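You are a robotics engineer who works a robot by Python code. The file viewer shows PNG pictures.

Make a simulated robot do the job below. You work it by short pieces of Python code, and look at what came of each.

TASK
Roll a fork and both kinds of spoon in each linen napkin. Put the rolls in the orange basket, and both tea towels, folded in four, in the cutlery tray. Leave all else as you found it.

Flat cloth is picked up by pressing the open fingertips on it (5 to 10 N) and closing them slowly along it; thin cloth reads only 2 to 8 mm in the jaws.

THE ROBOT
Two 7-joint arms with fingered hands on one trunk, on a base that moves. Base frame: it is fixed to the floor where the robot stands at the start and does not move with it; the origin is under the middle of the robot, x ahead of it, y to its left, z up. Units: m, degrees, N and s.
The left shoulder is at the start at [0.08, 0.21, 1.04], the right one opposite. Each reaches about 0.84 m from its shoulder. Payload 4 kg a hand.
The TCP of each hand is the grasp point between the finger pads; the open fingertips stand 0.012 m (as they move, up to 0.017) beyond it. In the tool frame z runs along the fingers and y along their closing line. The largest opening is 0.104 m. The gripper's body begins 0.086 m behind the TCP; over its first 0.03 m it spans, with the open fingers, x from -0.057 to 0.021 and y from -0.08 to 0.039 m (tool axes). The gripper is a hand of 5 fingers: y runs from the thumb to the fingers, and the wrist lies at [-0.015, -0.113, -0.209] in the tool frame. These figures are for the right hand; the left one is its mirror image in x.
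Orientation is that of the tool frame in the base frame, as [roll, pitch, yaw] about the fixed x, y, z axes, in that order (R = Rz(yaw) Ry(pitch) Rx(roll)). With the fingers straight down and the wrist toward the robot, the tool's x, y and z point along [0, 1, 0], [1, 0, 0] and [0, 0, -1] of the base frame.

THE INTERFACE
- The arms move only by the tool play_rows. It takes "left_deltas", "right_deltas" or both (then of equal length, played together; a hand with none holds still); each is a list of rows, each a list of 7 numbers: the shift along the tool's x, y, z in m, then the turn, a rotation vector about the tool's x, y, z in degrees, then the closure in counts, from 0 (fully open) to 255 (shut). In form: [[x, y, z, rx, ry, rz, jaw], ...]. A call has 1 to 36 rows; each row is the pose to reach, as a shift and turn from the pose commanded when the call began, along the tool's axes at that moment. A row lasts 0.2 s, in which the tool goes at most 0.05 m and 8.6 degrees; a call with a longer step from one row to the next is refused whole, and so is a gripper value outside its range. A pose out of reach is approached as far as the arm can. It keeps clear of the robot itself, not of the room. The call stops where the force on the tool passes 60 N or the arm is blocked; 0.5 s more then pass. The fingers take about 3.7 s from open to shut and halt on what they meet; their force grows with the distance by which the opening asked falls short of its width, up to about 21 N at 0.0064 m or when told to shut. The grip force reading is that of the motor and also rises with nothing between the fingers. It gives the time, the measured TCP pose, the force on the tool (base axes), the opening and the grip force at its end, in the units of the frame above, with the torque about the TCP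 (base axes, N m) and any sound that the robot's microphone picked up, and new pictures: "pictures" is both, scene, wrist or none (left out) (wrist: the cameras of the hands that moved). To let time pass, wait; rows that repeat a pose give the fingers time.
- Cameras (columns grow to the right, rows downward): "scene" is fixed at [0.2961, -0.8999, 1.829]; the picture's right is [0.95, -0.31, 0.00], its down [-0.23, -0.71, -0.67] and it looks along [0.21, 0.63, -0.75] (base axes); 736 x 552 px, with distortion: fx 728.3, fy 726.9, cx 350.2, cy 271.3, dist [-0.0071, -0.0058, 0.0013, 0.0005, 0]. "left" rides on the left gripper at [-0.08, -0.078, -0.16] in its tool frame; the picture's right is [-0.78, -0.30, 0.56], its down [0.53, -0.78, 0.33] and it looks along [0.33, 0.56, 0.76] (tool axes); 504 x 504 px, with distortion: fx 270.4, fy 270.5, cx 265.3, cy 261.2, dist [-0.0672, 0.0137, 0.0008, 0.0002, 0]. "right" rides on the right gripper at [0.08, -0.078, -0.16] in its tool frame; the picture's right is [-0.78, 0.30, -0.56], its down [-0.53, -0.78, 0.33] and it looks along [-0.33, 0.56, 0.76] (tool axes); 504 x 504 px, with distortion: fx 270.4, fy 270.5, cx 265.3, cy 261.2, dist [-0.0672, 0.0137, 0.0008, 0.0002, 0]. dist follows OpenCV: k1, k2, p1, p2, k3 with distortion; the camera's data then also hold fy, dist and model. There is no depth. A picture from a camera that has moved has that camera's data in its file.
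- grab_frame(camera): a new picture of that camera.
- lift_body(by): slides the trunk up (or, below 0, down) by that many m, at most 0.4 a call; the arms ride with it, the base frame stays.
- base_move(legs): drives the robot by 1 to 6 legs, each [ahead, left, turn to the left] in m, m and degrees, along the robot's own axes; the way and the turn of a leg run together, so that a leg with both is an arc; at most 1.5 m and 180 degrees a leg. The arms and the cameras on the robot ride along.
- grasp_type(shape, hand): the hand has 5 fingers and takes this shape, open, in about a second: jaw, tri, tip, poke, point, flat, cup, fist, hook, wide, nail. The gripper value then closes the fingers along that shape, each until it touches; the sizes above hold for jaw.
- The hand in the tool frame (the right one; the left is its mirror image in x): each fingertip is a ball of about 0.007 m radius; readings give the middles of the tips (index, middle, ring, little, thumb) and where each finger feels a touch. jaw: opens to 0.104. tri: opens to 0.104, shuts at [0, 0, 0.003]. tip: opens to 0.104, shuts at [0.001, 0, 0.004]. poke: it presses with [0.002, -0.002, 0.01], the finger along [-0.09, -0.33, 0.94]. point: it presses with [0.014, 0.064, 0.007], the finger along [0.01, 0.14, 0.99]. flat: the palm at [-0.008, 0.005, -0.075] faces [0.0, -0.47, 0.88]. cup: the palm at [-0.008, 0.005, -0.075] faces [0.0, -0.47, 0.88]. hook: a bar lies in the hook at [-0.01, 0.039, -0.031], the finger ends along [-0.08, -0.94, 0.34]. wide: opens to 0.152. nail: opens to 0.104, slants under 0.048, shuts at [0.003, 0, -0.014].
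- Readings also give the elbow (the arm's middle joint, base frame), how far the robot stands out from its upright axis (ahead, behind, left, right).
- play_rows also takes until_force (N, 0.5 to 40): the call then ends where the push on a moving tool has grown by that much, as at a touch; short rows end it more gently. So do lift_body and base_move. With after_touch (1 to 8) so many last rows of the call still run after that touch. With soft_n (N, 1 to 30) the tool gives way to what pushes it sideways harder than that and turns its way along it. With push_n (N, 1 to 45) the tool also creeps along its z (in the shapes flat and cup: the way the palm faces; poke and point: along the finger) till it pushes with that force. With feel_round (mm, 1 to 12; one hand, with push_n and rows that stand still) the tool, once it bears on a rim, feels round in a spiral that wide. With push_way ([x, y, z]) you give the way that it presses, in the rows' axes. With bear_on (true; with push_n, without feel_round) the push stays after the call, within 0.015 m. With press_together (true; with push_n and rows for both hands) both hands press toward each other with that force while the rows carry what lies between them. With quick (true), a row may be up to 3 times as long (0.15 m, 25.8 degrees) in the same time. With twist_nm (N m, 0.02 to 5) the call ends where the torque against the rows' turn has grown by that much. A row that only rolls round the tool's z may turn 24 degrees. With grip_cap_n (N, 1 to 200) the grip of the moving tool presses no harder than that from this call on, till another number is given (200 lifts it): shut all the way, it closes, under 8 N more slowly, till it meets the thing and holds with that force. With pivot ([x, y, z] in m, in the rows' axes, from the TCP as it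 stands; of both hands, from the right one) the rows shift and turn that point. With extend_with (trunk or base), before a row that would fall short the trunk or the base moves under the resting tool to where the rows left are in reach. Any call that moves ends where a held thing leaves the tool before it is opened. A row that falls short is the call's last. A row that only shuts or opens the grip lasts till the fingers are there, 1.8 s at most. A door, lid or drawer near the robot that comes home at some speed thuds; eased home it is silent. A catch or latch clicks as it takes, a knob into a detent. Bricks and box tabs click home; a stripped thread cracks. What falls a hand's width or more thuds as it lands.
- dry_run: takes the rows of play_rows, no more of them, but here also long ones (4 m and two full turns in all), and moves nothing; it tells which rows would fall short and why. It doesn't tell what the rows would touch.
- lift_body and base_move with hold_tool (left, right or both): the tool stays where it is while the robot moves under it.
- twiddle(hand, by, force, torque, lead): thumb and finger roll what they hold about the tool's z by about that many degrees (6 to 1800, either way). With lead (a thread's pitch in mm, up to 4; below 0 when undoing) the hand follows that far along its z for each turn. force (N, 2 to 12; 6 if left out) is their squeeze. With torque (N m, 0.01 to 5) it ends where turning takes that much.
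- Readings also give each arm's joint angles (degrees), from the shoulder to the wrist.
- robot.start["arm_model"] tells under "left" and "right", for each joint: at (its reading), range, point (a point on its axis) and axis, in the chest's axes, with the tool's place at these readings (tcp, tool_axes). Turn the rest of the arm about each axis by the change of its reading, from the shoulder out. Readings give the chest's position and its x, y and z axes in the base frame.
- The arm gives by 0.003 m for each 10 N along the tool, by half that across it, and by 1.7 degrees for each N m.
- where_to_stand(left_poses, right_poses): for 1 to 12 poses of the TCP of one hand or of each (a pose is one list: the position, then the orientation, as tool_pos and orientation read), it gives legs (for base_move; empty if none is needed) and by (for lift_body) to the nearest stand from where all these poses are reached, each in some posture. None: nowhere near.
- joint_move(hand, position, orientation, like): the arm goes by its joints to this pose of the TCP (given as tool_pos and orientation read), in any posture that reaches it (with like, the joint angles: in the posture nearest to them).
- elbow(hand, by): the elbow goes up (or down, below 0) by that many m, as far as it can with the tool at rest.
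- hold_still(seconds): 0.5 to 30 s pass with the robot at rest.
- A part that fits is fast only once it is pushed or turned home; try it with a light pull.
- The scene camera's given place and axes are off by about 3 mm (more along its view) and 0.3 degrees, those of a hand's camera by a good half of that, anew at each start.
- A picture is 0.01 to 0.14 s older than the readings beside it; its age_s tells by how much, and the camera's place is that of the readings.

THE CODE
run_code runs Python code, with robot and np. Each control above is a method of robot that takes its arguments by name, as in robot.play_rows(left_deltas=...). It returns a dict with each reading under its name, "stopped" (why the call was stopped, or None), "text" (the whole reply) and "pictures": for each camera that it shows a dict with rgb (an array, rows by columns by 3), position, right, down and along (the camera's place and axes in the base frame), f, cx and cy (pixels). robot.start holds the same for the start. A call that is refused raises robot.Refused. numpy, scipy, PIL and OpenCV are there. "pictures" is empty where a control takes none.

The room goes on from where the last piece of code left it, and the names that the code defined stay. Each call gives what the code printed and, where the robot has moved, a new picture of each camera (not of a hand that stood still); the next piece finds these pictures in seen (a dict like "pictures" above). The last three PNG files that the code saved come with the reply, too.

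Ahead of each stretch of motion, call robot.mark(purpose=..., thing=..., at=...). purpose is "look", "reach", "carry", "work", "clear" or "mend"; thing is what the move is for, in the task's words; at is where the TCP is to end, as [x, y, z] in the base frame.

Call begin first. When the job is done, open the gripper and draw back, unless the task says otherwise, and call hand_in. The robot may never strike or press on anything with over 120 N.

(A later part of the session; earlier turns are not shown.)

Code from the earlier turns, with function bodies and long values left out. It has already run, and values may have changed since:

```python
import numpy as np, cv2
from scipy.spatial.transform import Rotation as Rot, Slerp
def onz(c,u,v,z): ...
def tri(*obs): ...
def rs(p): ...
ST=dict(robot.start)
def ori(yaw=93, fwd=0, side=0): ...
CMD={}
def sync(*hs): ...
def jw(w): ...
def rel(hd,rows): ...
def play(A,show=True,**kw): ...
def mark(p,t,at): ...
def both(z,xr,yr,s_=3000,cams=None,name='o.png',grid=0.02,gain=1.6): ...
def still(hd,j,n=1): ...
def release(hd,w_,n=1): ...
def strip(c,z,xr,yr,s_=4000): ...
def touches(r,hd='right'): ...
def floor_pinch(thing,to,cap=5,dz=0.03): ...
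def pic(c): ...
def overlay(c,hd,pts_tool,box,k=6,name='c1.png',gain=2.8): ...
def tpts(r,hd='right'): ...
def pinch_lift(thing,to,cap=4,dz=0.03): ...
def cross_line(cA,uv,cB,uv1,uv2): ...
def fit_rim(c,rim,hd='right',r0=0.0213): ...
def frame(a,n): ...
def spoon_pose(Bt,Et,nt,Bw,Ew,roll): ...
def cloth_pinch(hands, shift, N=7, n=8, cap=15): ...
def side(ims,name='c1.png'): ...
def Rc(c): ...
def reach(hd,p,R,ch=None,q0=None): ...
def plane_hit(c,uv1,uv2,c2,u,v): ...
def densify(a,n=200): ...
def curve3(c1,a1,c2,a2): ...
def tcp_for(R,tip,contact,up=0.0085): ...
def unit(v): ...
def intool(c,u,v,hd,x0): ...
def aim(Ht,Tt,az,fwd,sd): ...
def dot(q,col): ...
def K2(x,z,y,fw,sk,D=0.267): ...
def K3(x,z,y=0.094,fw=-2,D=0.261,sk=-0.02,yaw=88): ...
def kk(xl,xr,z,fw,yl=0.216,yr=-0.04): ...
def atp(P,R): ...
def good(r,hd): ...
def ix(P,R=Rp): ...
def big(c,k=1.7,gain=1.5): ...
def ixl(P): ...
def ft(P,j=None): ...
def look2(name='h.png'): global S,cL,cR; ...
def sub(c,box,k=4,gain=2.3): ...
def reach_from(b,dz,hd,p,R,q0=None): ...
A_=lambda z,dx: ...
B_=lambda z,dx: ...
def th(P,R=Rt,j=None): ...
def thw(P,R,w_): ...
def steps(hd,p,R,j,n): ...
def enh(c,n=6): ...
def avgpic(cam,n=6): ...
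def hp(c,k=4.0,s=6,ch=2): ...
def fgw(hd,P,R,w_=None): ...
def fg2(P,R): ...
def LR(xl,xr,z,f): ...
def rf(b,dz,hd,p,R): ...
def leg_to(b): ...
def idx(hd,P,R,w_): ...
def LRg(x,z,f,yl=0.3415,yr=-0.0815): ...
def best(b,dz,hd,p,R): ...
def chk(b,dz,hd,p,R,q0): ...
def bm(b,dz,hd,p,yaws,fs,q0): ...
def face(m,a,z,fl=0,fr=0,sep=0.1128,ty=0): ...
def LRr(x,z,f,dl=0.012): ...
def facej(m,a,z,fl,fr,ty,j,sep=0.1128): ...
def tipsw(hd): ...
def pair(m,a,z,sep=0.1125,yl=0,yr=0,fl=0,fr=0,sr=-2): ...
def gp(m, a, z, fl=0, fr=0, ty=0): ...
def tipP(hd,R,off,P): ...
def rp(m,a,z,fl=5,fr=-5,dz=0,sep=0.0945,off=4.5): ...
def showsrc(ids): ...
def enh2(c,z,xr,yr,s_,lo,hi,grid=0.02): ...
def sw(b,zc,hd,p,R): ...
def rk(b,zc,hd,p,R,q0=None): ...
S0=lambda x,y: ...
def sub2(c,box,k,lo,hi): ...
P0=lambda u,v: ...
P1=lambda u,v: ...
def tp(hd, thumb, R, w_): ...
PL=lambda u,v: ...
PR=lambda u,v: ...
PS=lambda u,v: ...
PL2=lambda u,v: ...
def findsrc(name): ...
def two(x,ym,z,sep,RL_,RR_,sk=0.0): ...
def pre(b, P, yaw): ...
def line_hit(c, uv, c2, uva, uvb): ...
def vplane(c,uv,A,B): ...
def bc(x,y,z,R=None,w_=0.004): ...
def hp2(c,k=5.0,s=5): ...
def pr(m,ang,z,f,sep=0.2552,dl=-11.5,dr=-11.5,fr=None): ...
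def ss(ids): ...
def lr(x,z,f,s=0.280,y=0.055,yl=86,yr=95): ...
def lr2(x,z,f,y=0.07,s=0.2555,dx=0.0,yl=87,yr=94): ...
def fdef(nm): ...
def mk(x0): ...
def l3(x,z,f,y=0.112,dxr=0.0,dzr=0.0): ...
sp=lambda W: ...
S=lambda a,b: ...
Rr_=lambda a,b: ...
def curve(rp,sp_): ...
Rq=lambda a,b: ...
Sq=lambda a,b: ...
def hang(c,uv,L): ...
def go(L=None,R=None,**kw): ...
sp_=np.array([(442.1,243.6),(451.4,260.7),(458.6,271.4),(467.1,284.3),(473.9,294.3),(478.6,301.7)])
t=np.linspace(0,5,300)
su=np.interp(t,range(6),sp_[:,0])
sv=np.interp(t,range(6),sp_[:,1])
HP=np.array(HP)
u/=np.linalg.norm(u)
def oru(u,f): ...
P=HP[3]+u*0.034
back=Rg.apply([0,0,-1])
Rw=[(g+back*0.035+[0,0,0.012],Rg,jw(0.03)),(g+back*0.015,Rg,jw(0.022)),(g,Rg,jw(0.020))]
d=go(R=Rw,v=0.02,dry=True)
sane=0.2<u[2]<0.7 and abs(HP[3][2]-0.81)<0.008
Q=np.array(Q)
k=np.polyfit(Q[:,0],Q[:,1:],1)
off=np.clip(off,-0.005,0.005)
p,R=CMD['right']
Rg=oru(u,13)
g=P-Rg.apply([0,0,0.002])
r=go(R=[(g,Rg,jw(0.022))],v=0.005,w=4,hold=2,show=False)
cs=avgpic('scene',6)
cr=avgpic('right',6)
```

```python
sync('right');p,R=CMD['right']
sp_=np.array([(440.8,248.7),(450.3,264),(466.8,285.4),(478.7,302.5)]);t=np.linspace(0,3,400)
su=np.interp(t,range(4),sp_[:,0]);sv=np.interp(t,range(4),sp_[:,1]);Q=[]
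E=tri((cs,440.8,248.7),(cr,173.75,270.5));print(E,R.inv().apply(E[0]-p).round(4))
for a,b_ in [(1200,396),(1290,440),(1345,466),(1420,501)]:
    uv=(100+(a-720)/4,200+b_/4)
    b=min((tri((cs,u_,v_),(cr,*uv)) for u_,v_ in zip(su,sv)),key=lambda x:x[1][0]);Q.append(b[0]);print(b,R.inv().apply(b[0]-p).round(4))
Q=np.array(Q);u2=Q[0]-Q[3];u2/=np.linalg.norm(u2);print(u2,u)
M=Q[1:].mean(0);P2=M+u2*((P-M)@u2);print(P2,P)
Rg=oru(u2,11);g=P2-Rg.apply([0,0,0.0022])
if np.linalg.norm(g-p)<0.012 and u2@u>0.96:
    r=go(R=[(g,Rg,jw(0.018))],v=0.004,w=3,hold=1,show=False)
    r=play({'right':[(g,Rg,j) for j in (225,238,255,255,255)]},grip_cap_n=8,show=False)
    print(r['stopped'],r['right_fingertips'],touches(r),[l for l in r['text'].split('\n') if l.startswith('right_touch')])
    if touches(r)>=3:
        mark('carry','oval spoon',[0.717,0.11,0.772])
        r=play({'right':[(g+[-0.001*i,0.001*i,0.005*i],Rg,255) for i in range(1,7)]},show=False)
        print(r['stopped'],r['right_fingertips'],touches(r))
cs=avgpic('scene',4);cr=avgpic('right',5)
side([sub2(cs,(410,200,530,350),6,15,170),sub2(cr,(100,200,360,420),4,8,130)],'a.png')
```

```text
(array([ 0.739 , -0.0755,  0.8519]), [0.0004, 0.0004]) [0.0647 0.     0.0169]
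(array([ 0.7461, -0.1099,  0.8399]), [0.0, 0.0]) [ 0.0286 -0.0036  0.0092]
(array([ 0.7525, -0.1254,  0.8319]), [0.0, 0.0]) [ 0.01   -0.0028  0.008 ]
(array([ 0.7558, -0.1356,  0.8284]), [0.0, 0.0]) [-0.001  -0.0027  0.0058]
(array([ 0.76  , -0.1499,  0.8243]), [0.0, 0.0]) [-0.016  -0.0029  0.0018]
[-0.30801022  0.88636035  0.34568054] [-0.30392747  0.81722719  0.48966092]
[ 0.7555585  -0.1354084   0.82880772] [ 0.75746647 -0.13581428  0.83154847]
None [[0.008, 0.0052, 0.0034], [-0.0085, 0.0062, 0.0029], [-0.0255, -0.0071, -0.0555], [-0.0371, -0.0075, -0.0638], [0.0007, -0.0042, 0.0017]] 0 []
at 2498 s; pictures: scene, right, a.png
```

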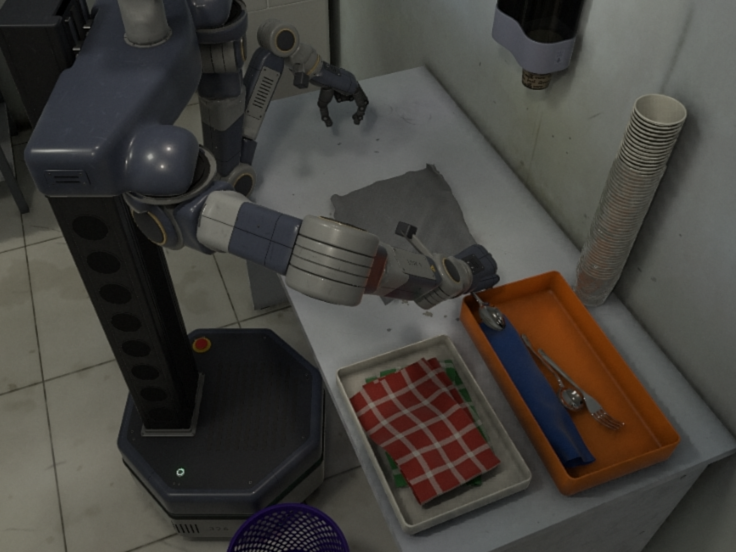

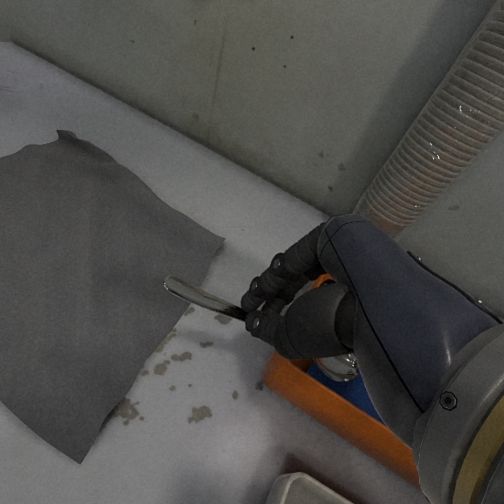

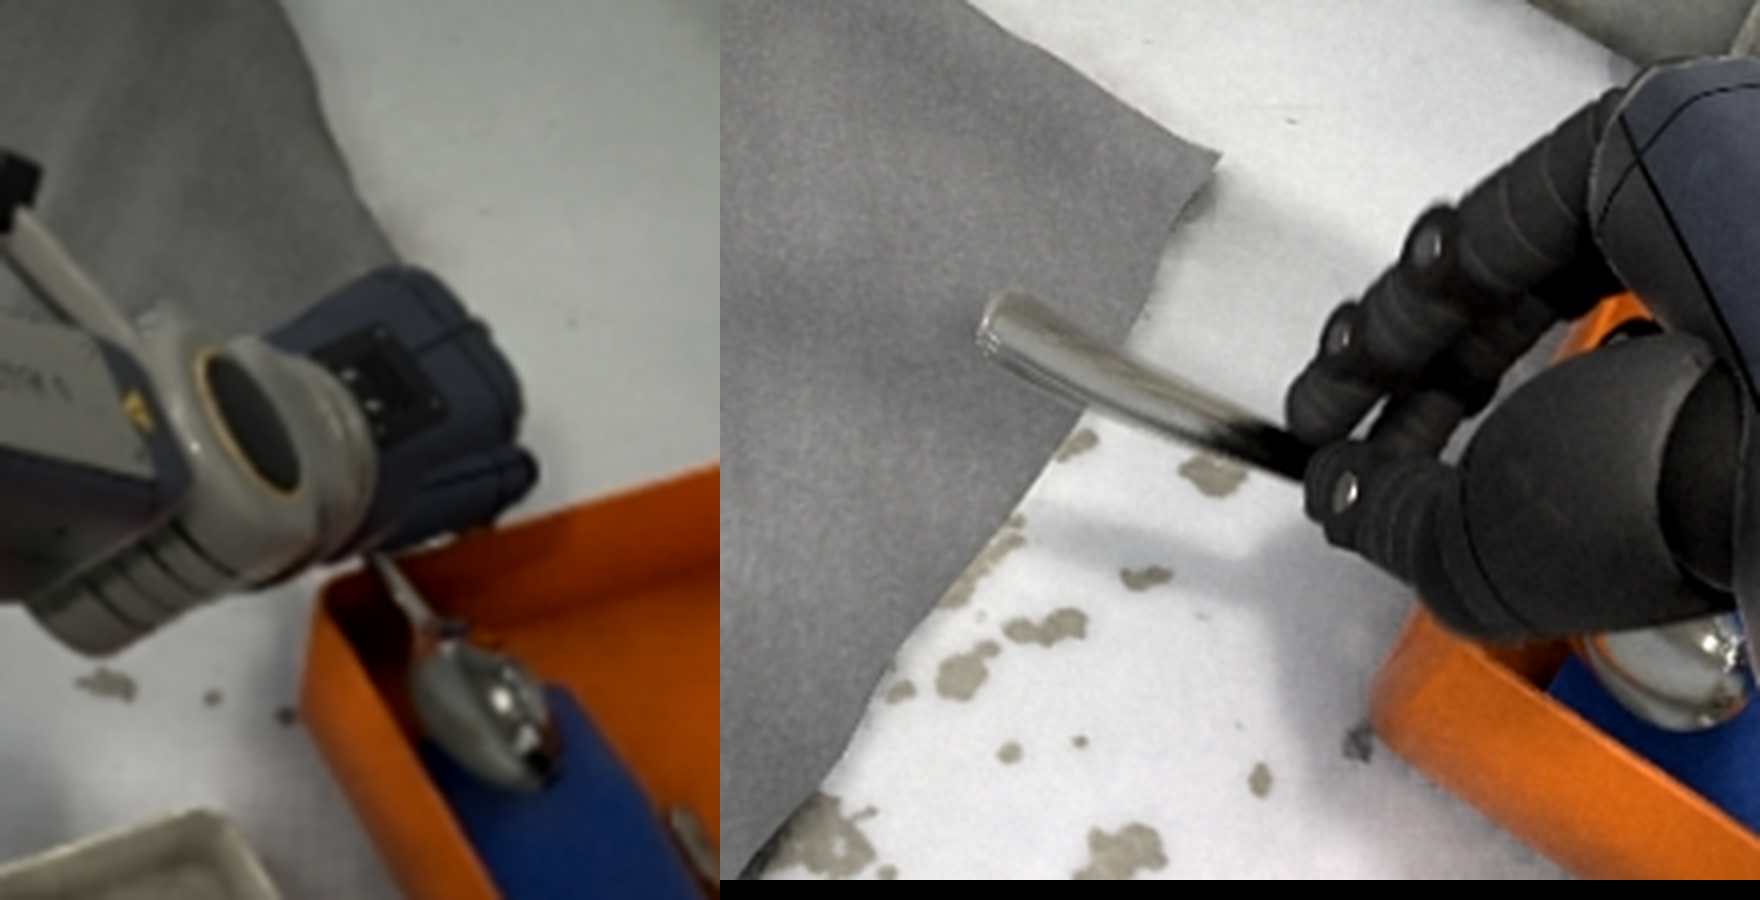

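```python
p,R=CMD['right']
mark('mend','oval spoon',p+R.apply([0,0,0.0035]))
g=p+R.apply([0,0,0.0035])
r=play({'right':[(p+R.apply([0,0,-0.002]),R,jw(0.006)),(p+R.apply([0,0,-0.003]),R,jw(0.013)),(p+R.apply([0,0,-0.002]),R,jw(0.019)),(p,R,jw(0.019)),(g,R,jw(0.019)),(g,R,jw(0.019)),(g,R,jw(0.019))]},show=False)
c1=avgpic('right',3)
r=play({'right':[(g,R,j) for j in (225,238,255,255,255)]},grip_cap_n=8,show=False)
print(r['stopped'],r['right_fingertips'],touches(r),[l for l in r['text'].split('\n') if l.startswith('right_touch')])
if touches(r)>=3:
    mark('carry','oval spoon',[0.717,0.11,0.772])
    r=play({'right':[(g+[-0.001*i,0.001*i,0.005*i],R,255) for i in range(1,5)]},show=False)
    print(r['stopped'],r['right_fingertips'],touches(r))
cs=avgpic('scene',4);cr=avgpic('right',5)
side([sub2(c1,(140,220,360,420),4,8,130),sub2(cr,(140,220,360,420),4,8,130)],'a.png')
```

```text
None [[0.0071, 0.0079, 0.0015], [-0.0081, 0.0082, 0.0034], [-0.0249, -0.0052, -0.0642], [-0.0372, -0.0052, -0.0702], [0.001, -0.0029, -0.0001]] 2 ['right_touch: [-, [-0.0042, 0.0051, 0.0106], -, -, [-0.0022, -0.0018, 0.007]]']
at 2503 s; pictures: scene, right, a.png
```

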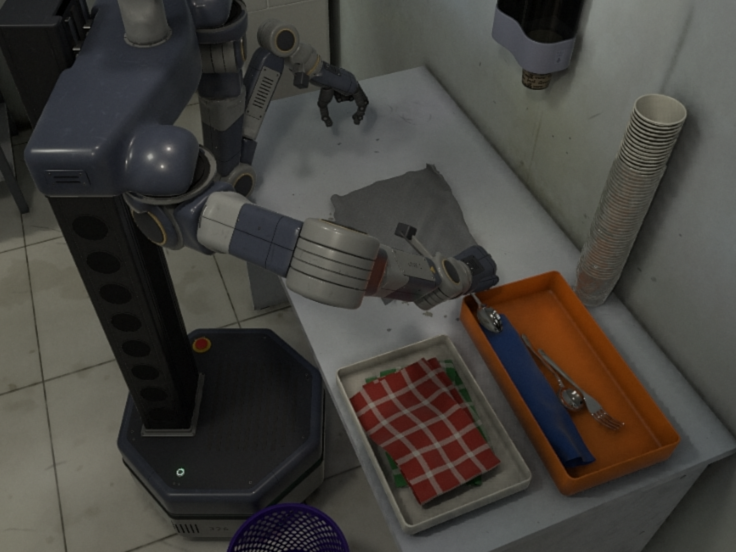

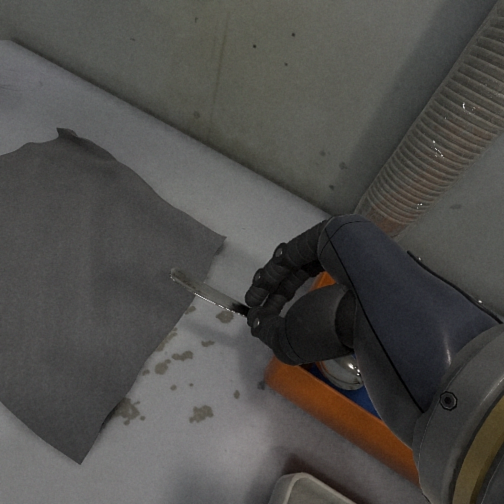

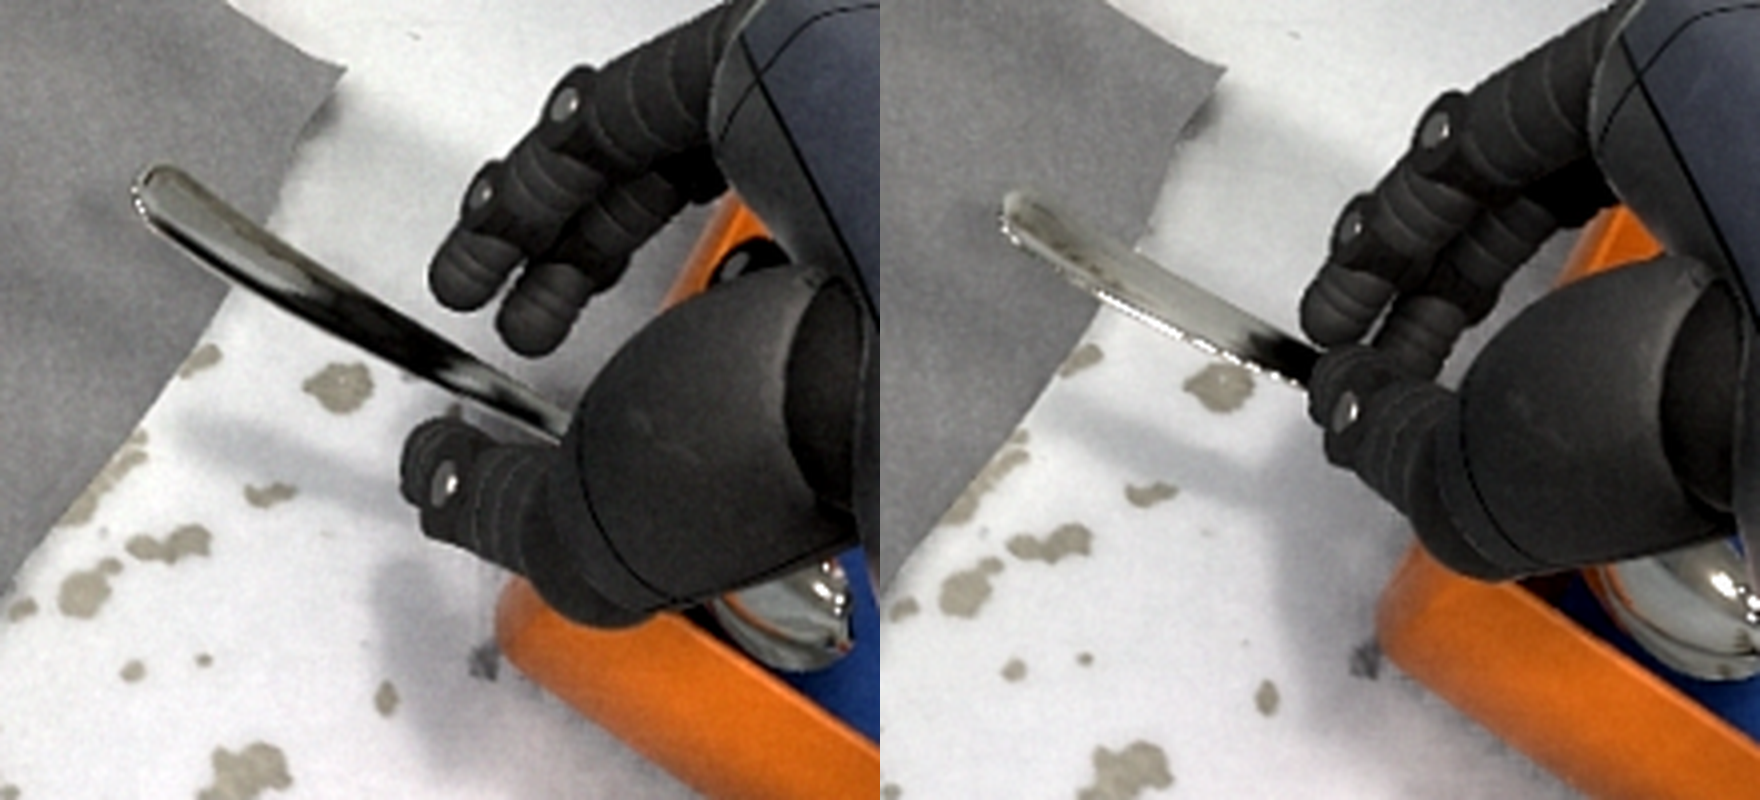

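```python
p,R=CMD['right']
g=p+R.apply([0,0.0005,0.006]);mark('mend','oval spoon',g)
r=play({'right':[(p+R.apply([0,0,-0.001]),R,jw(0.006)),(p+R.apply([0,0,-0.002]),R,jw(0.013)),(p+R.apply([0,0,-0.001]),R,jw(0.019)),(p+R.apply([0,0,0.002]),R,jw(0.019)),(g,R,jw(0.019)),(g,R,jw(0.019)),(g,R,jw(0.019))]},show=False)
c1=avgpic('right',3)
r=play({'right':[(g,R,j) for j in (225,238,255,255,255)]},grip_cap_n=8,show=False)
tl=lambda r,hd='right':[l for l in r['text'].split('\n') if l.startswith(hd+'_touch')]
print(r['stopped'],r['right_fingertips'],touches(r),tl(r))
if touches(r)>=3:
    mark('carry','oval spoon',[0.717,0.11,0.772])
    r=play({'right':[(g+[-0.001*i,0.001*i,0.005*i],R,255) for i in range(1,5)]},show=False)
    print(r['stopped'],r['right_fingertips'],tl(r))
cs=avgpic('scene',4);cr=avgpic('right',5)
side([sub2(c1,(140,220,360,420),4,8,130),sub2(cr,(140,220,360,420),4,8,130)],'a.png')
```

```text
None [[0.0089, 0.0066, 0.0036], [-0.0085, 0.0043, 0.0043], [-0.025, -0.0078, -0.0554], [-0.0355, -0.008, -0.0627], [-0.0009, -0.0067, 0.0032]] 1 ['right_touch: [[0.0086, 0.0042, -0.0046], -, -, -, -]']
at 2508 s; pictures: scene, right, a.png
```

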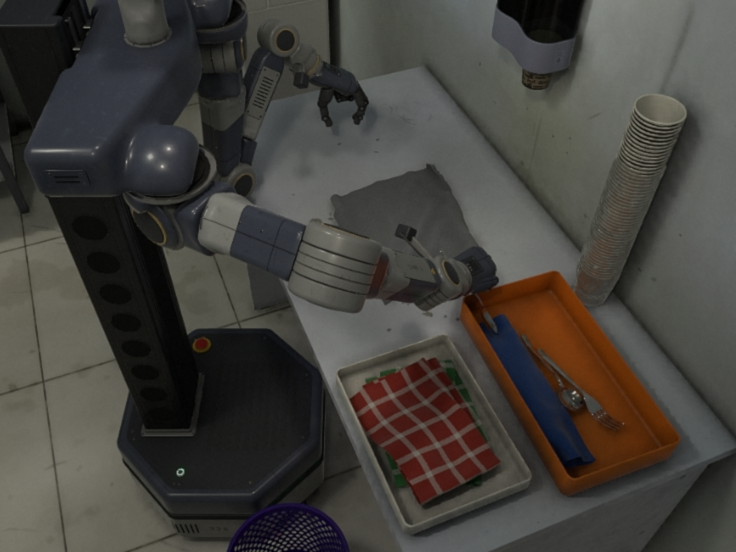

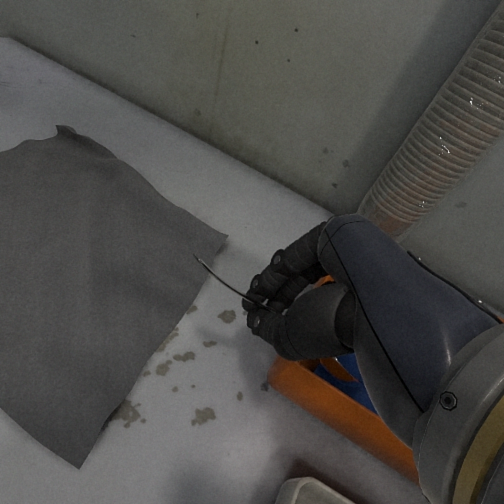

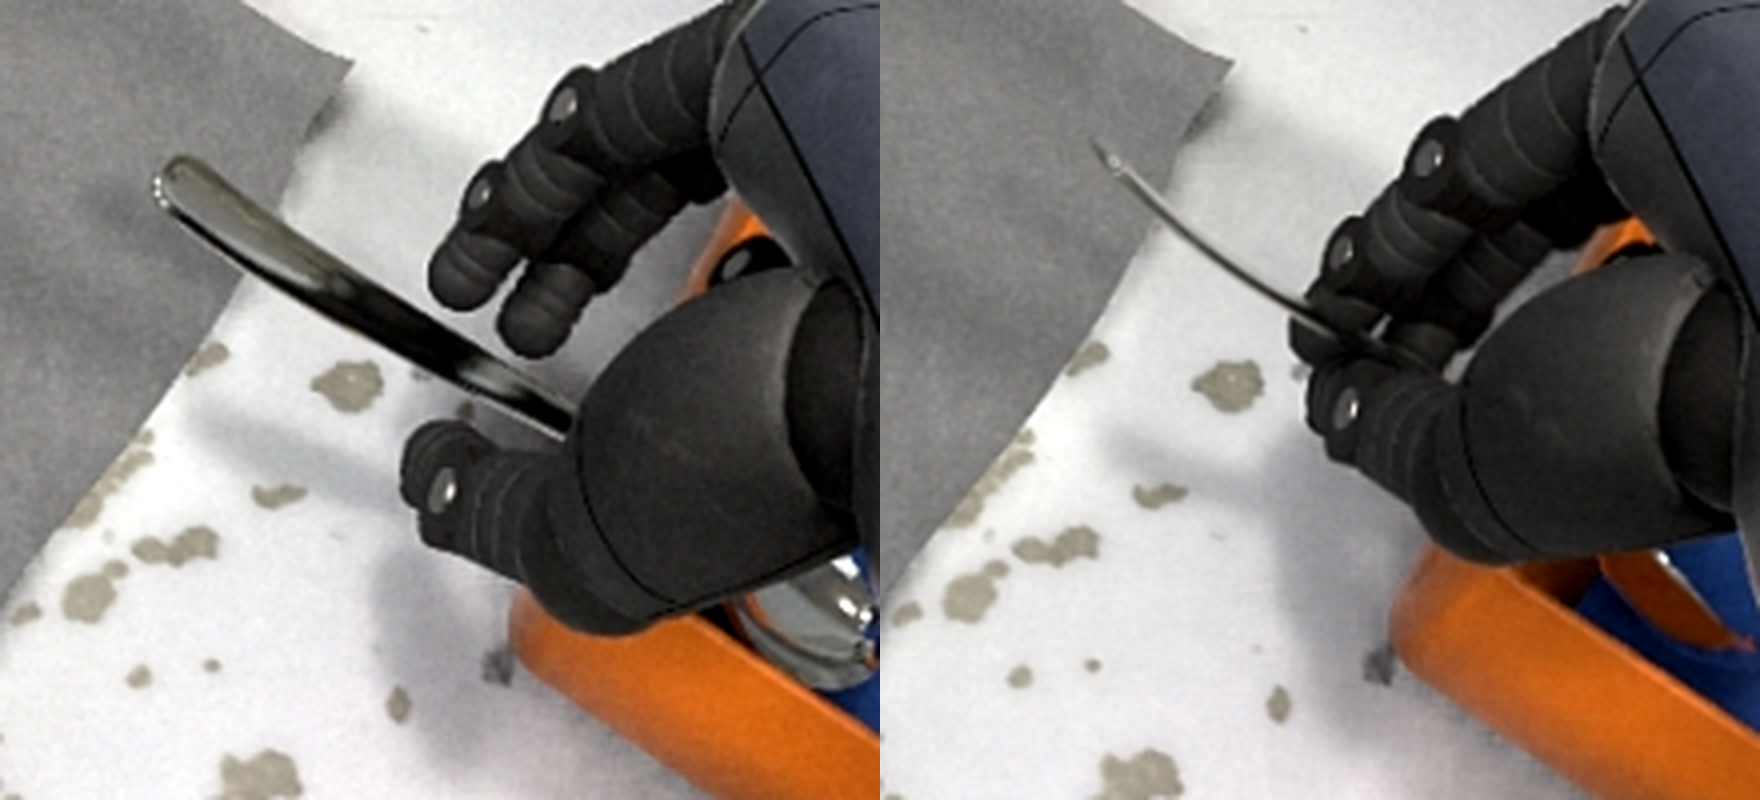

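```python
p,R=CMD['right']
C=p+R.apply([0,0,0.002]);Rg=oru(u2,-6);g=C-Rg.apply([0,0,0.0028])
mark('mend','oval spoon',g)
r=play({'right':[(p,R,jw(0.006)),(p,R,jw(0.013)),(p,R,jw(0.019))]},show=False)
r=go(R=[(g,Rg,jw(0.019))],v=0.004,w=4,hold=3,show=False)
c1=avgpic('right',3)
r=play({'right':[(g,Rg,j) for j in (222,232,244,255,255,255)]},grip_cap_n=8,show=False)
print(r['stopped'],r['right_fingertips'],touches(r),tl(r))
if touches(r)>=3:
    mark('carry','oval spoon',[0.717,0.11,0.772])
    r=play({'right':[(g+[-0.001*i,0.001*i,0.005*i],Rg,255) for i in range(1,5)]},show=False)
    print(r['stopped'],r['right_fingertips'],tl(r))
cs=avgpic('scene',4);cr=avgpic('right',5)
side([sub2(c1,(140,220,360,420),4,8,130),sub2(cr,(140,220,360,420),4,8,130)],'a.png')
```

```text
None [[0.0081, 0.0078, 0.0026], [-0.0083, 0.0071, 0.0019], [-0.025, -0.0049, -0.065], [-0.0367, -0.0061, -0.0699], [0.0004, -0.0025, -0.0001]] 1 ['right_touch: [[0.0107, 0.0116, -0.0135], -, -, -, -]']
at 2514 s; pictures: scene, right, a.png
```

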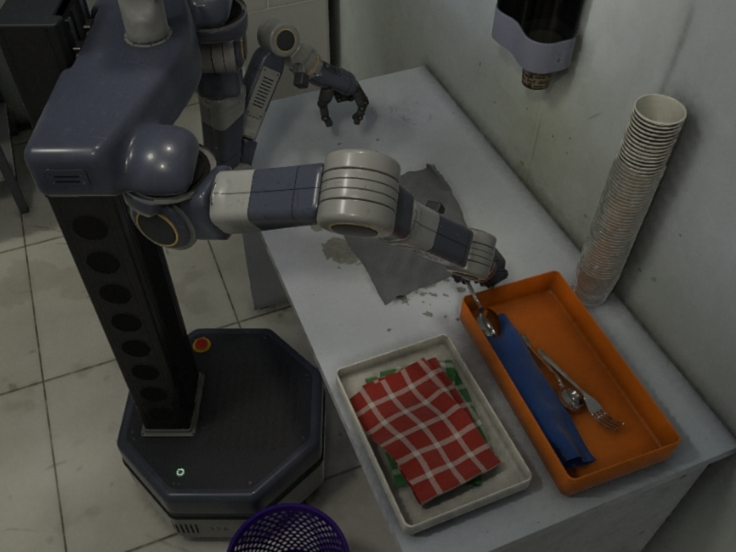

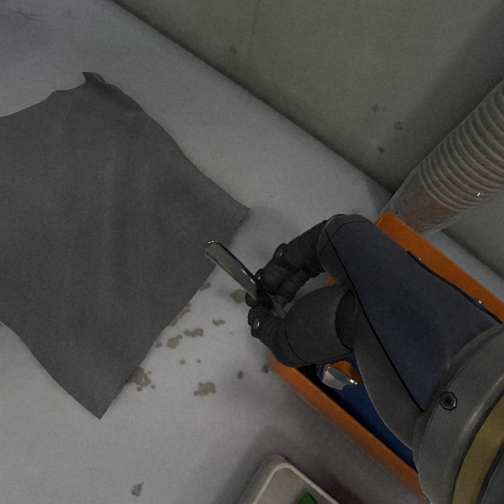

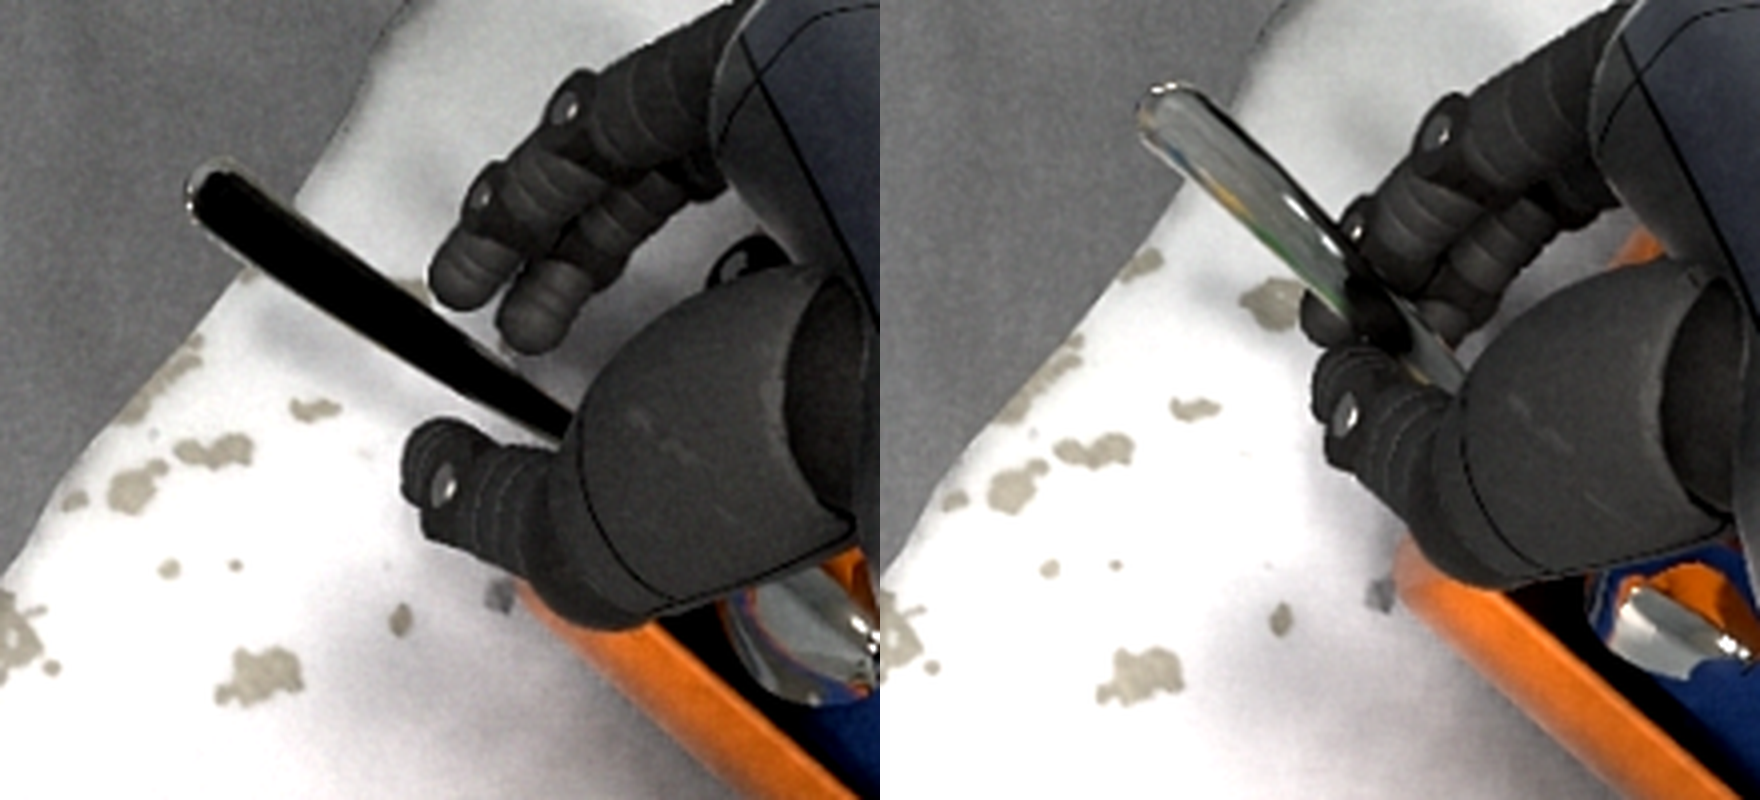

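```python
sync();p,R=CMD['right']
def orx(u,f_extra=0):
    # fingers point along -u, closing line along the handle's upper normal (thumb below)
    u=np.array(u,float);u/=np.linalg.norm(u);h=np.cross(u,[0,0,1]);h/=np.linalg.norm(h);n=np.cross(h,u)
    z=-u;y=n;x=np.cross(y,z);return Rot.from_matrix(np.stack([x,y,z],1))*Rot.from_euler('x',-f_extra,degrees=True)
ua=np.array([-0.28,0.78,0.57]);ua/=np.linalg.norm(ua);RA=orx(ua);print(RA.as_euler('xyz',degrees=True))
Eg=np.array([0.745,-0.095,0.85])
Lw=[((0.69,0.24,0.89),ori(65,20),jw(0.04)),((0.70,0.11,0.90),ori(38,42),jw(0.035)),(Eg+ua*0.06,RA,jw(0.03))]
d=go(L=Lw+[(Eg-ua*0.02,RA,jw(0.03))],v=0.04,dry=True)
mark('mend','oval spoon',Lw[-1][0])
r=play({'right':[(p+R.apply([0,0,0.003]),R,jw(0.004)),(p+R.apply([0,0,0.004]),R,jw(0.012)),(p+R.apply([0,0,0.003]),R,jw(0.022)),(p,R,jw(0.026))]},show=False)
r=go(R=[(p+R.apply([0,0,-0.025]),R,jw(0.026)),((0.79,-0.21,0.90),ori(106,0,8),jw(0.026)),((0.835,-0.29,0.875),ori(104,2,0),jw(0.02))],v=0.02,show=False)
if 'every row is in reach' in d['text']:
    r=go(L=Lw,v=0.028,show=False);print(r['stopped'],r['left_elbow'] if 'left_elbow' in r else '')
cs=avgpic('scene',6);cr=avgpic('right',5);cl=avgpic('left',6)
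side([sub2(cs,(410,200,530,350),5,15,170),sub2(cl,(180,200,400,400),4,8,130)],'a.png')
side([sub2(cr,(0,150,300,400),4,8,130)],'b.png')
```

```text
[124.5200418    0.          19.74683661]
17 rows; left hand would fall short: row 3, 4, 5, 6, 7 (row 3: the arm would meet the robot's body; short by 0.006 m and 1.0 degrees; another posture of the arm reaches the last pose; with extend_with the robot looks for a place from which the rows are in reach)
left fingertips at the last pose, as now bent (base frame): [[0.749, -0.132, 0.86], [0.765, -0.126, 0.86], [0.757, -0.056, 0.864], [0.767, -0.046, 0.867], [0.746, -0.097, 0.812]]
at 2519 s; pictures: scene, right, a.png, b.png
```

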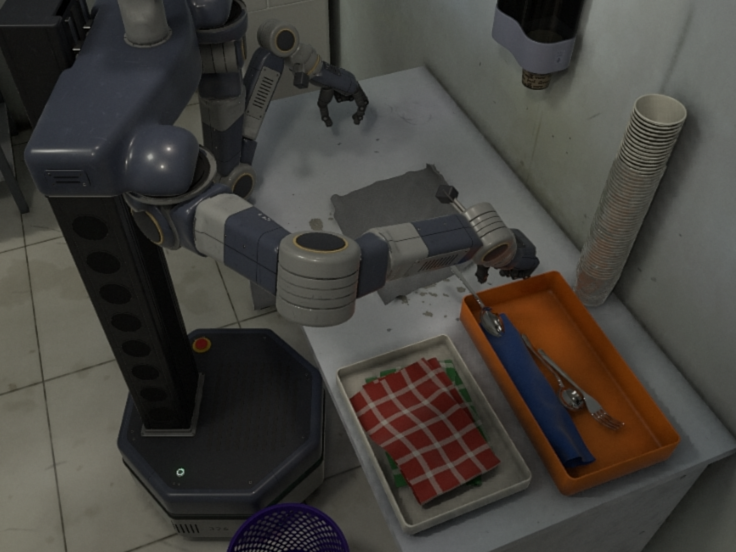

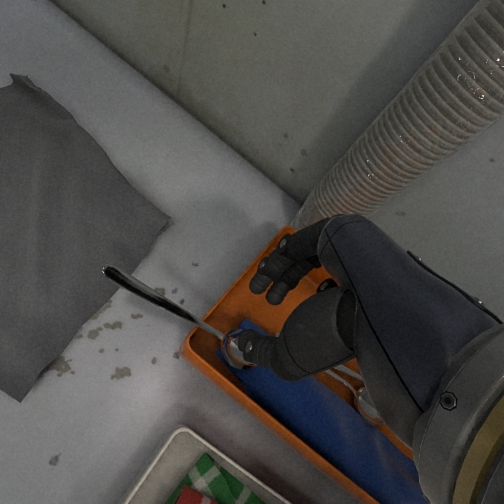

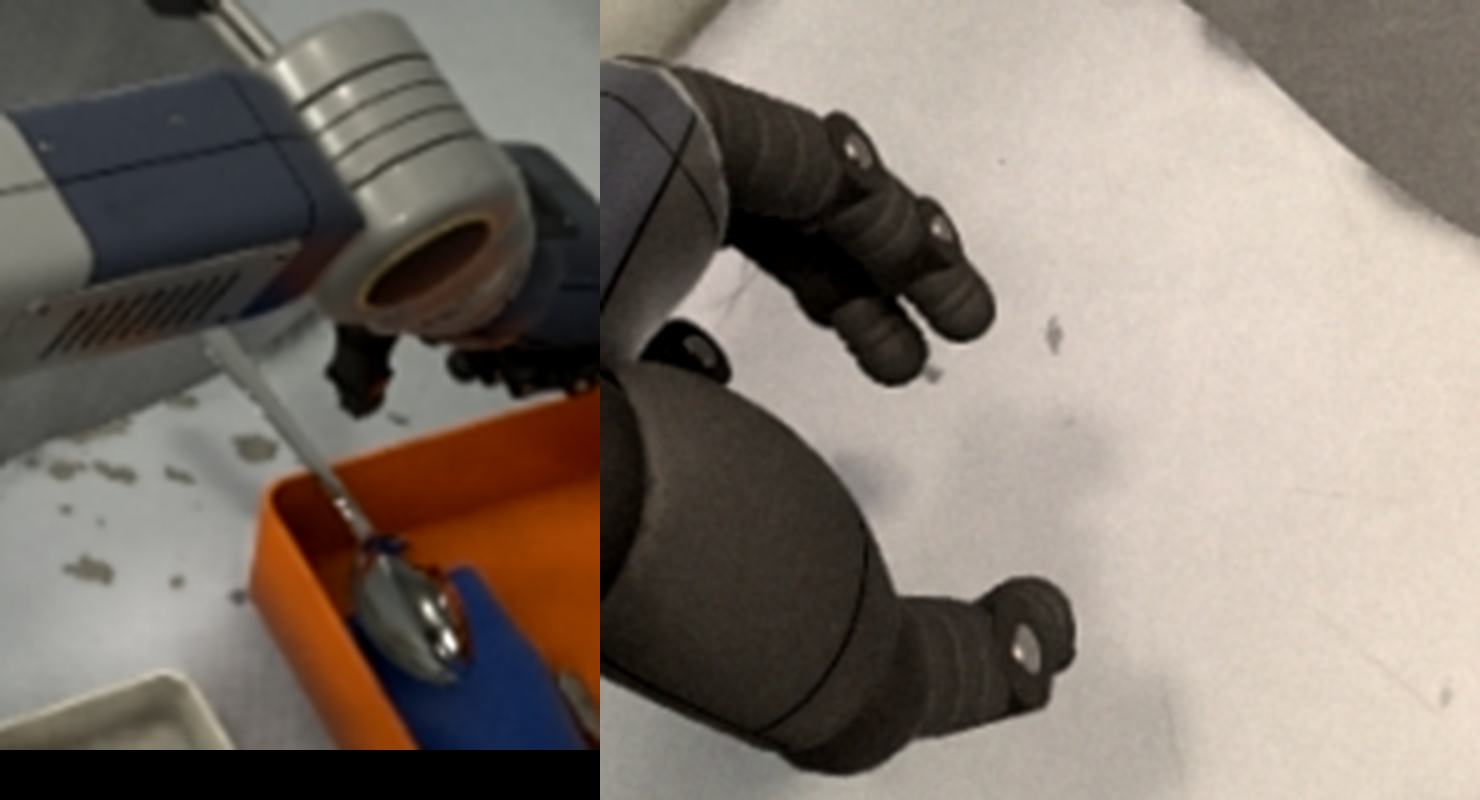

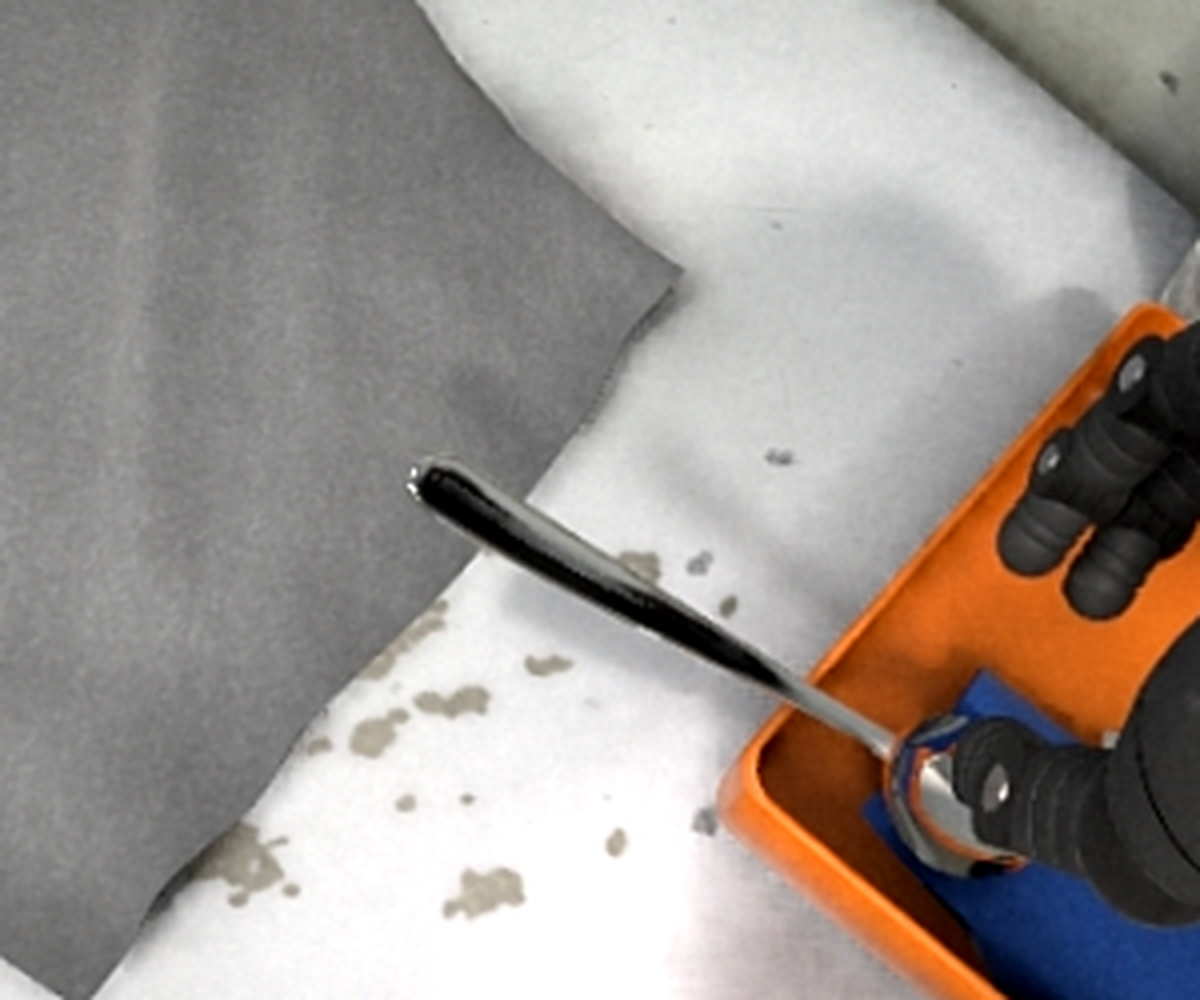

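```python
sync()
E,e=tri((cs,453.4,268),(cr,106,269));Rm,e2=tri((cs,475,294.4),(cr,200,323.3));print(E,e,Rm,e2)
E2=onz(cr,106,269,0.845);print(E2,onz(cr,200,323.3,0.811))
ua=(E-Rm)/np.linalg.norm(E-Rm);print(ua,np.linalg.norm(E-Rm))
RA=orx(ua);print(RA.as_euler('xyz',degrees=True),ST.get('left_elbow'))
pre_=(E+ua*0.05,RA,jw(0.03));grip=(E-ua*0.02,RA,jw(0.03))
opts={'a':[((0.76,0.27,0.88),ori(70,10),jw(0.04)),((0.78,0.12,0.89),ori(45,25),jw(0.035)),pre_],
'b':[((0.75,0.25,0.87),ori(55,5),jw(0.04)),((0.76,0.10,0.88),ori(30,20),jw(0.035)),pre_],
'c':[((0.78,0.25,0.88),ori(60,20),jw(0.04)),((0.78,0.10,0.89),ori(35,45),jw(0.035)),pre_]}
okp=None
for k,W in opts.items():
    d=go(L=W+[grip],v=0.04,dry=True)
    if 'every row is in reach' in d['text']: okp=k;break
if okp:
    mark('mend','oval spoon',pre_[0])
    r=go(L=opts[okp],v=0.028,show=False);print(r['stopped'],r.get('left_elbow'),r.get('left_joints'))
    cs=avgpic('scene',6);cr=avgpic('right',5);cl=avgpic('left',6)
    side([sub2(cs,(410,200,530,350),5,15,170),sub2(cl,(180,200,400,400),4,8,130)],'a.png')
```

```text
[ 0.7645 -0.063   0.7795] [0.0122, 0.0122] [ 0.7714 -0.1654  0.8096] [0.0009, 0.0009]
[ 0.74133632 -0.08156757  0.845     ] [ 0.77009031 -0.16516468  0.811     ]
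[-0.06451309  0.95741166 -0.28142667] 0.106955037282028
[73.6546287   0.          3.85492346] [0.409, 0.269, 0.83]
24 rows; left hand would fall short: row 20, 21, 22, 23, 24 (row 20: joint 4, 5, 6 at its end (1 is at the shoulder); short by 0.005 m and 2.0 degrees; the last pose is in reach with the trunk moved by -0.15 m; with extend_with the robot looks for a place from which the rows are in reach)
left fingertips at the last pose, as now bent (base frame): [[0.757, -0.078, 0.814], [0.774, -0.077, 0.814], [0.787, -0.029, 0.763], [0.799, -0.022, 0.76], [0.767, -0.093, 0.757]]
25 rows; left hand would fall short: row 21, 22, 23, 24, 25 (row 21: joint 4, 5 at its end (1 is at the shoulder); short by 0.004 m and 2.0 degrees; the last pose is in reach with the trunk moved by -0.15 m; with extend_with the robot looks for a place from which the rows are in reach)
left fingertips at the last pose, as now bent (base frame): [[0.757, -0.078, 0.814], [0.774, -0.077, 0.814], [0.787, -0.029, 0.763], [0.799, -0.022, 0.76], [0.767, -0.093, 0.757]]
23 rows; left hand would fall short: row 19, 20, 21, 22, 23 (row 19: joint 4, 5, 6 at its end (1 is at the shoulder); short by 0.003 m and 1.0 degrees; the last pose is in reach with the trunk moved by -0.15 m; with extend_with the robot looks for a place from which the rows are in reach)
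left fingertips at the last pose, as now bent (base frame): [[0.757, -0.078, 0.814], [0.774, -0.077, 0.814], [0.787, -0.029, 0.763], [0.799, -0.022, 0.76], [0.767, -0.093, 0.757]]
at 2519 s; pictures: scene
```

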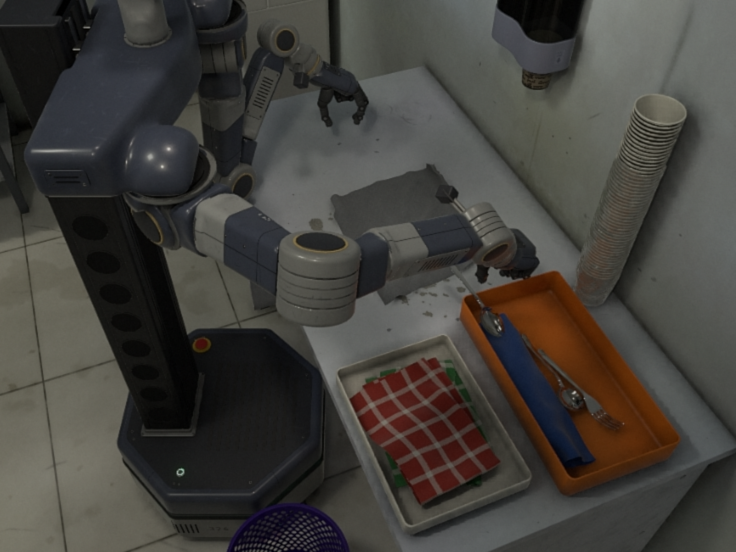

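```python
a0=np.array([475,294.4]);a1=np.array([453.6,268.4])
b=min((tri((cs,*(a0+(a1-a0)*k)),(cr,106,269)) for k in np.linspace(0.9,2.4,200)),key=lambda x:x[1][0]);print(b)
E=b[0];ua=(E-Rm)/np.linalg.norm(E-Rm);print(ua,np.linalg.norm(E-Rm))
if not(0.825<E[2]<0.87): E=onz(cr,106,269,0.847);ua=(E-Rm)/np.linalg.norm(E-Rm);print('fallback',E,ua)
RA=orx(ua,-12);print(RA.as_euler('xyz',degrees=True))
zA=RA.apply([0,0,1])
pre_=(E-zA*0.045,RA,jw(0.03));grip=(E+zA*0.02,RA,jw(0.03))
opts={'a':[((0.76,0.27,0.88),ori(70,10),jw(0.04)),((0.78,0.12,0.89),ori(45,25),jw(0.035)),pre_],
'b':[((0.75,0.25,0.87),ori(55,5),jw(0.04)),((0.76,0.10,0.88),ori(30,20),jw(0.035)),pre_]}
okp=None
for k,W in opts.items():
    d=go(L=W+[grip],v=0.04,dry=True)
    if 'every row is in reach' in d['text']: okp=k;break
if okp:
    mark('mend','oval spoon',pre_[0])
    r=go(L=opts[okp],v=0.024,show=False,until_force=None) if False else go(L=opts[okp],v=0.024,show=False)
    print(r['stopped'],r.get('left_elbow'),r['left_contact_force'])
    cs=avgpic('scene',6);cr=avgpic('right',5);cl=avgpic('left',6)
    side([sub2(cr,(0,180,260,380),4,8,130),sub2(cl,(180,200,400,400),4,8,130)],'a.png')
```

```text
(array([ 0.7435, -0.0776,  0.8345]), [0.0, 0.0])
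[-0.29235487  0.92002716  0.26091886] 0.09543196529465374
[1.17124591e+02 1.27222187e-14 1.76285733e+01]
18 rows; every row is in reach
left fingertips at the last pose, as now bent (base frame): [[0.745, -0.113, 0.849], [0.762, -0.108, 0.849], [0.757, -0.037, 0.844], [0.766, -0.027, 0.847], [0.746, -0.084, 0.797]]
None [0.379, 0.261, 0.834] [-0.8, 2.0, 0.4]
at 2523 s; pictures: scene, left, a.png
```

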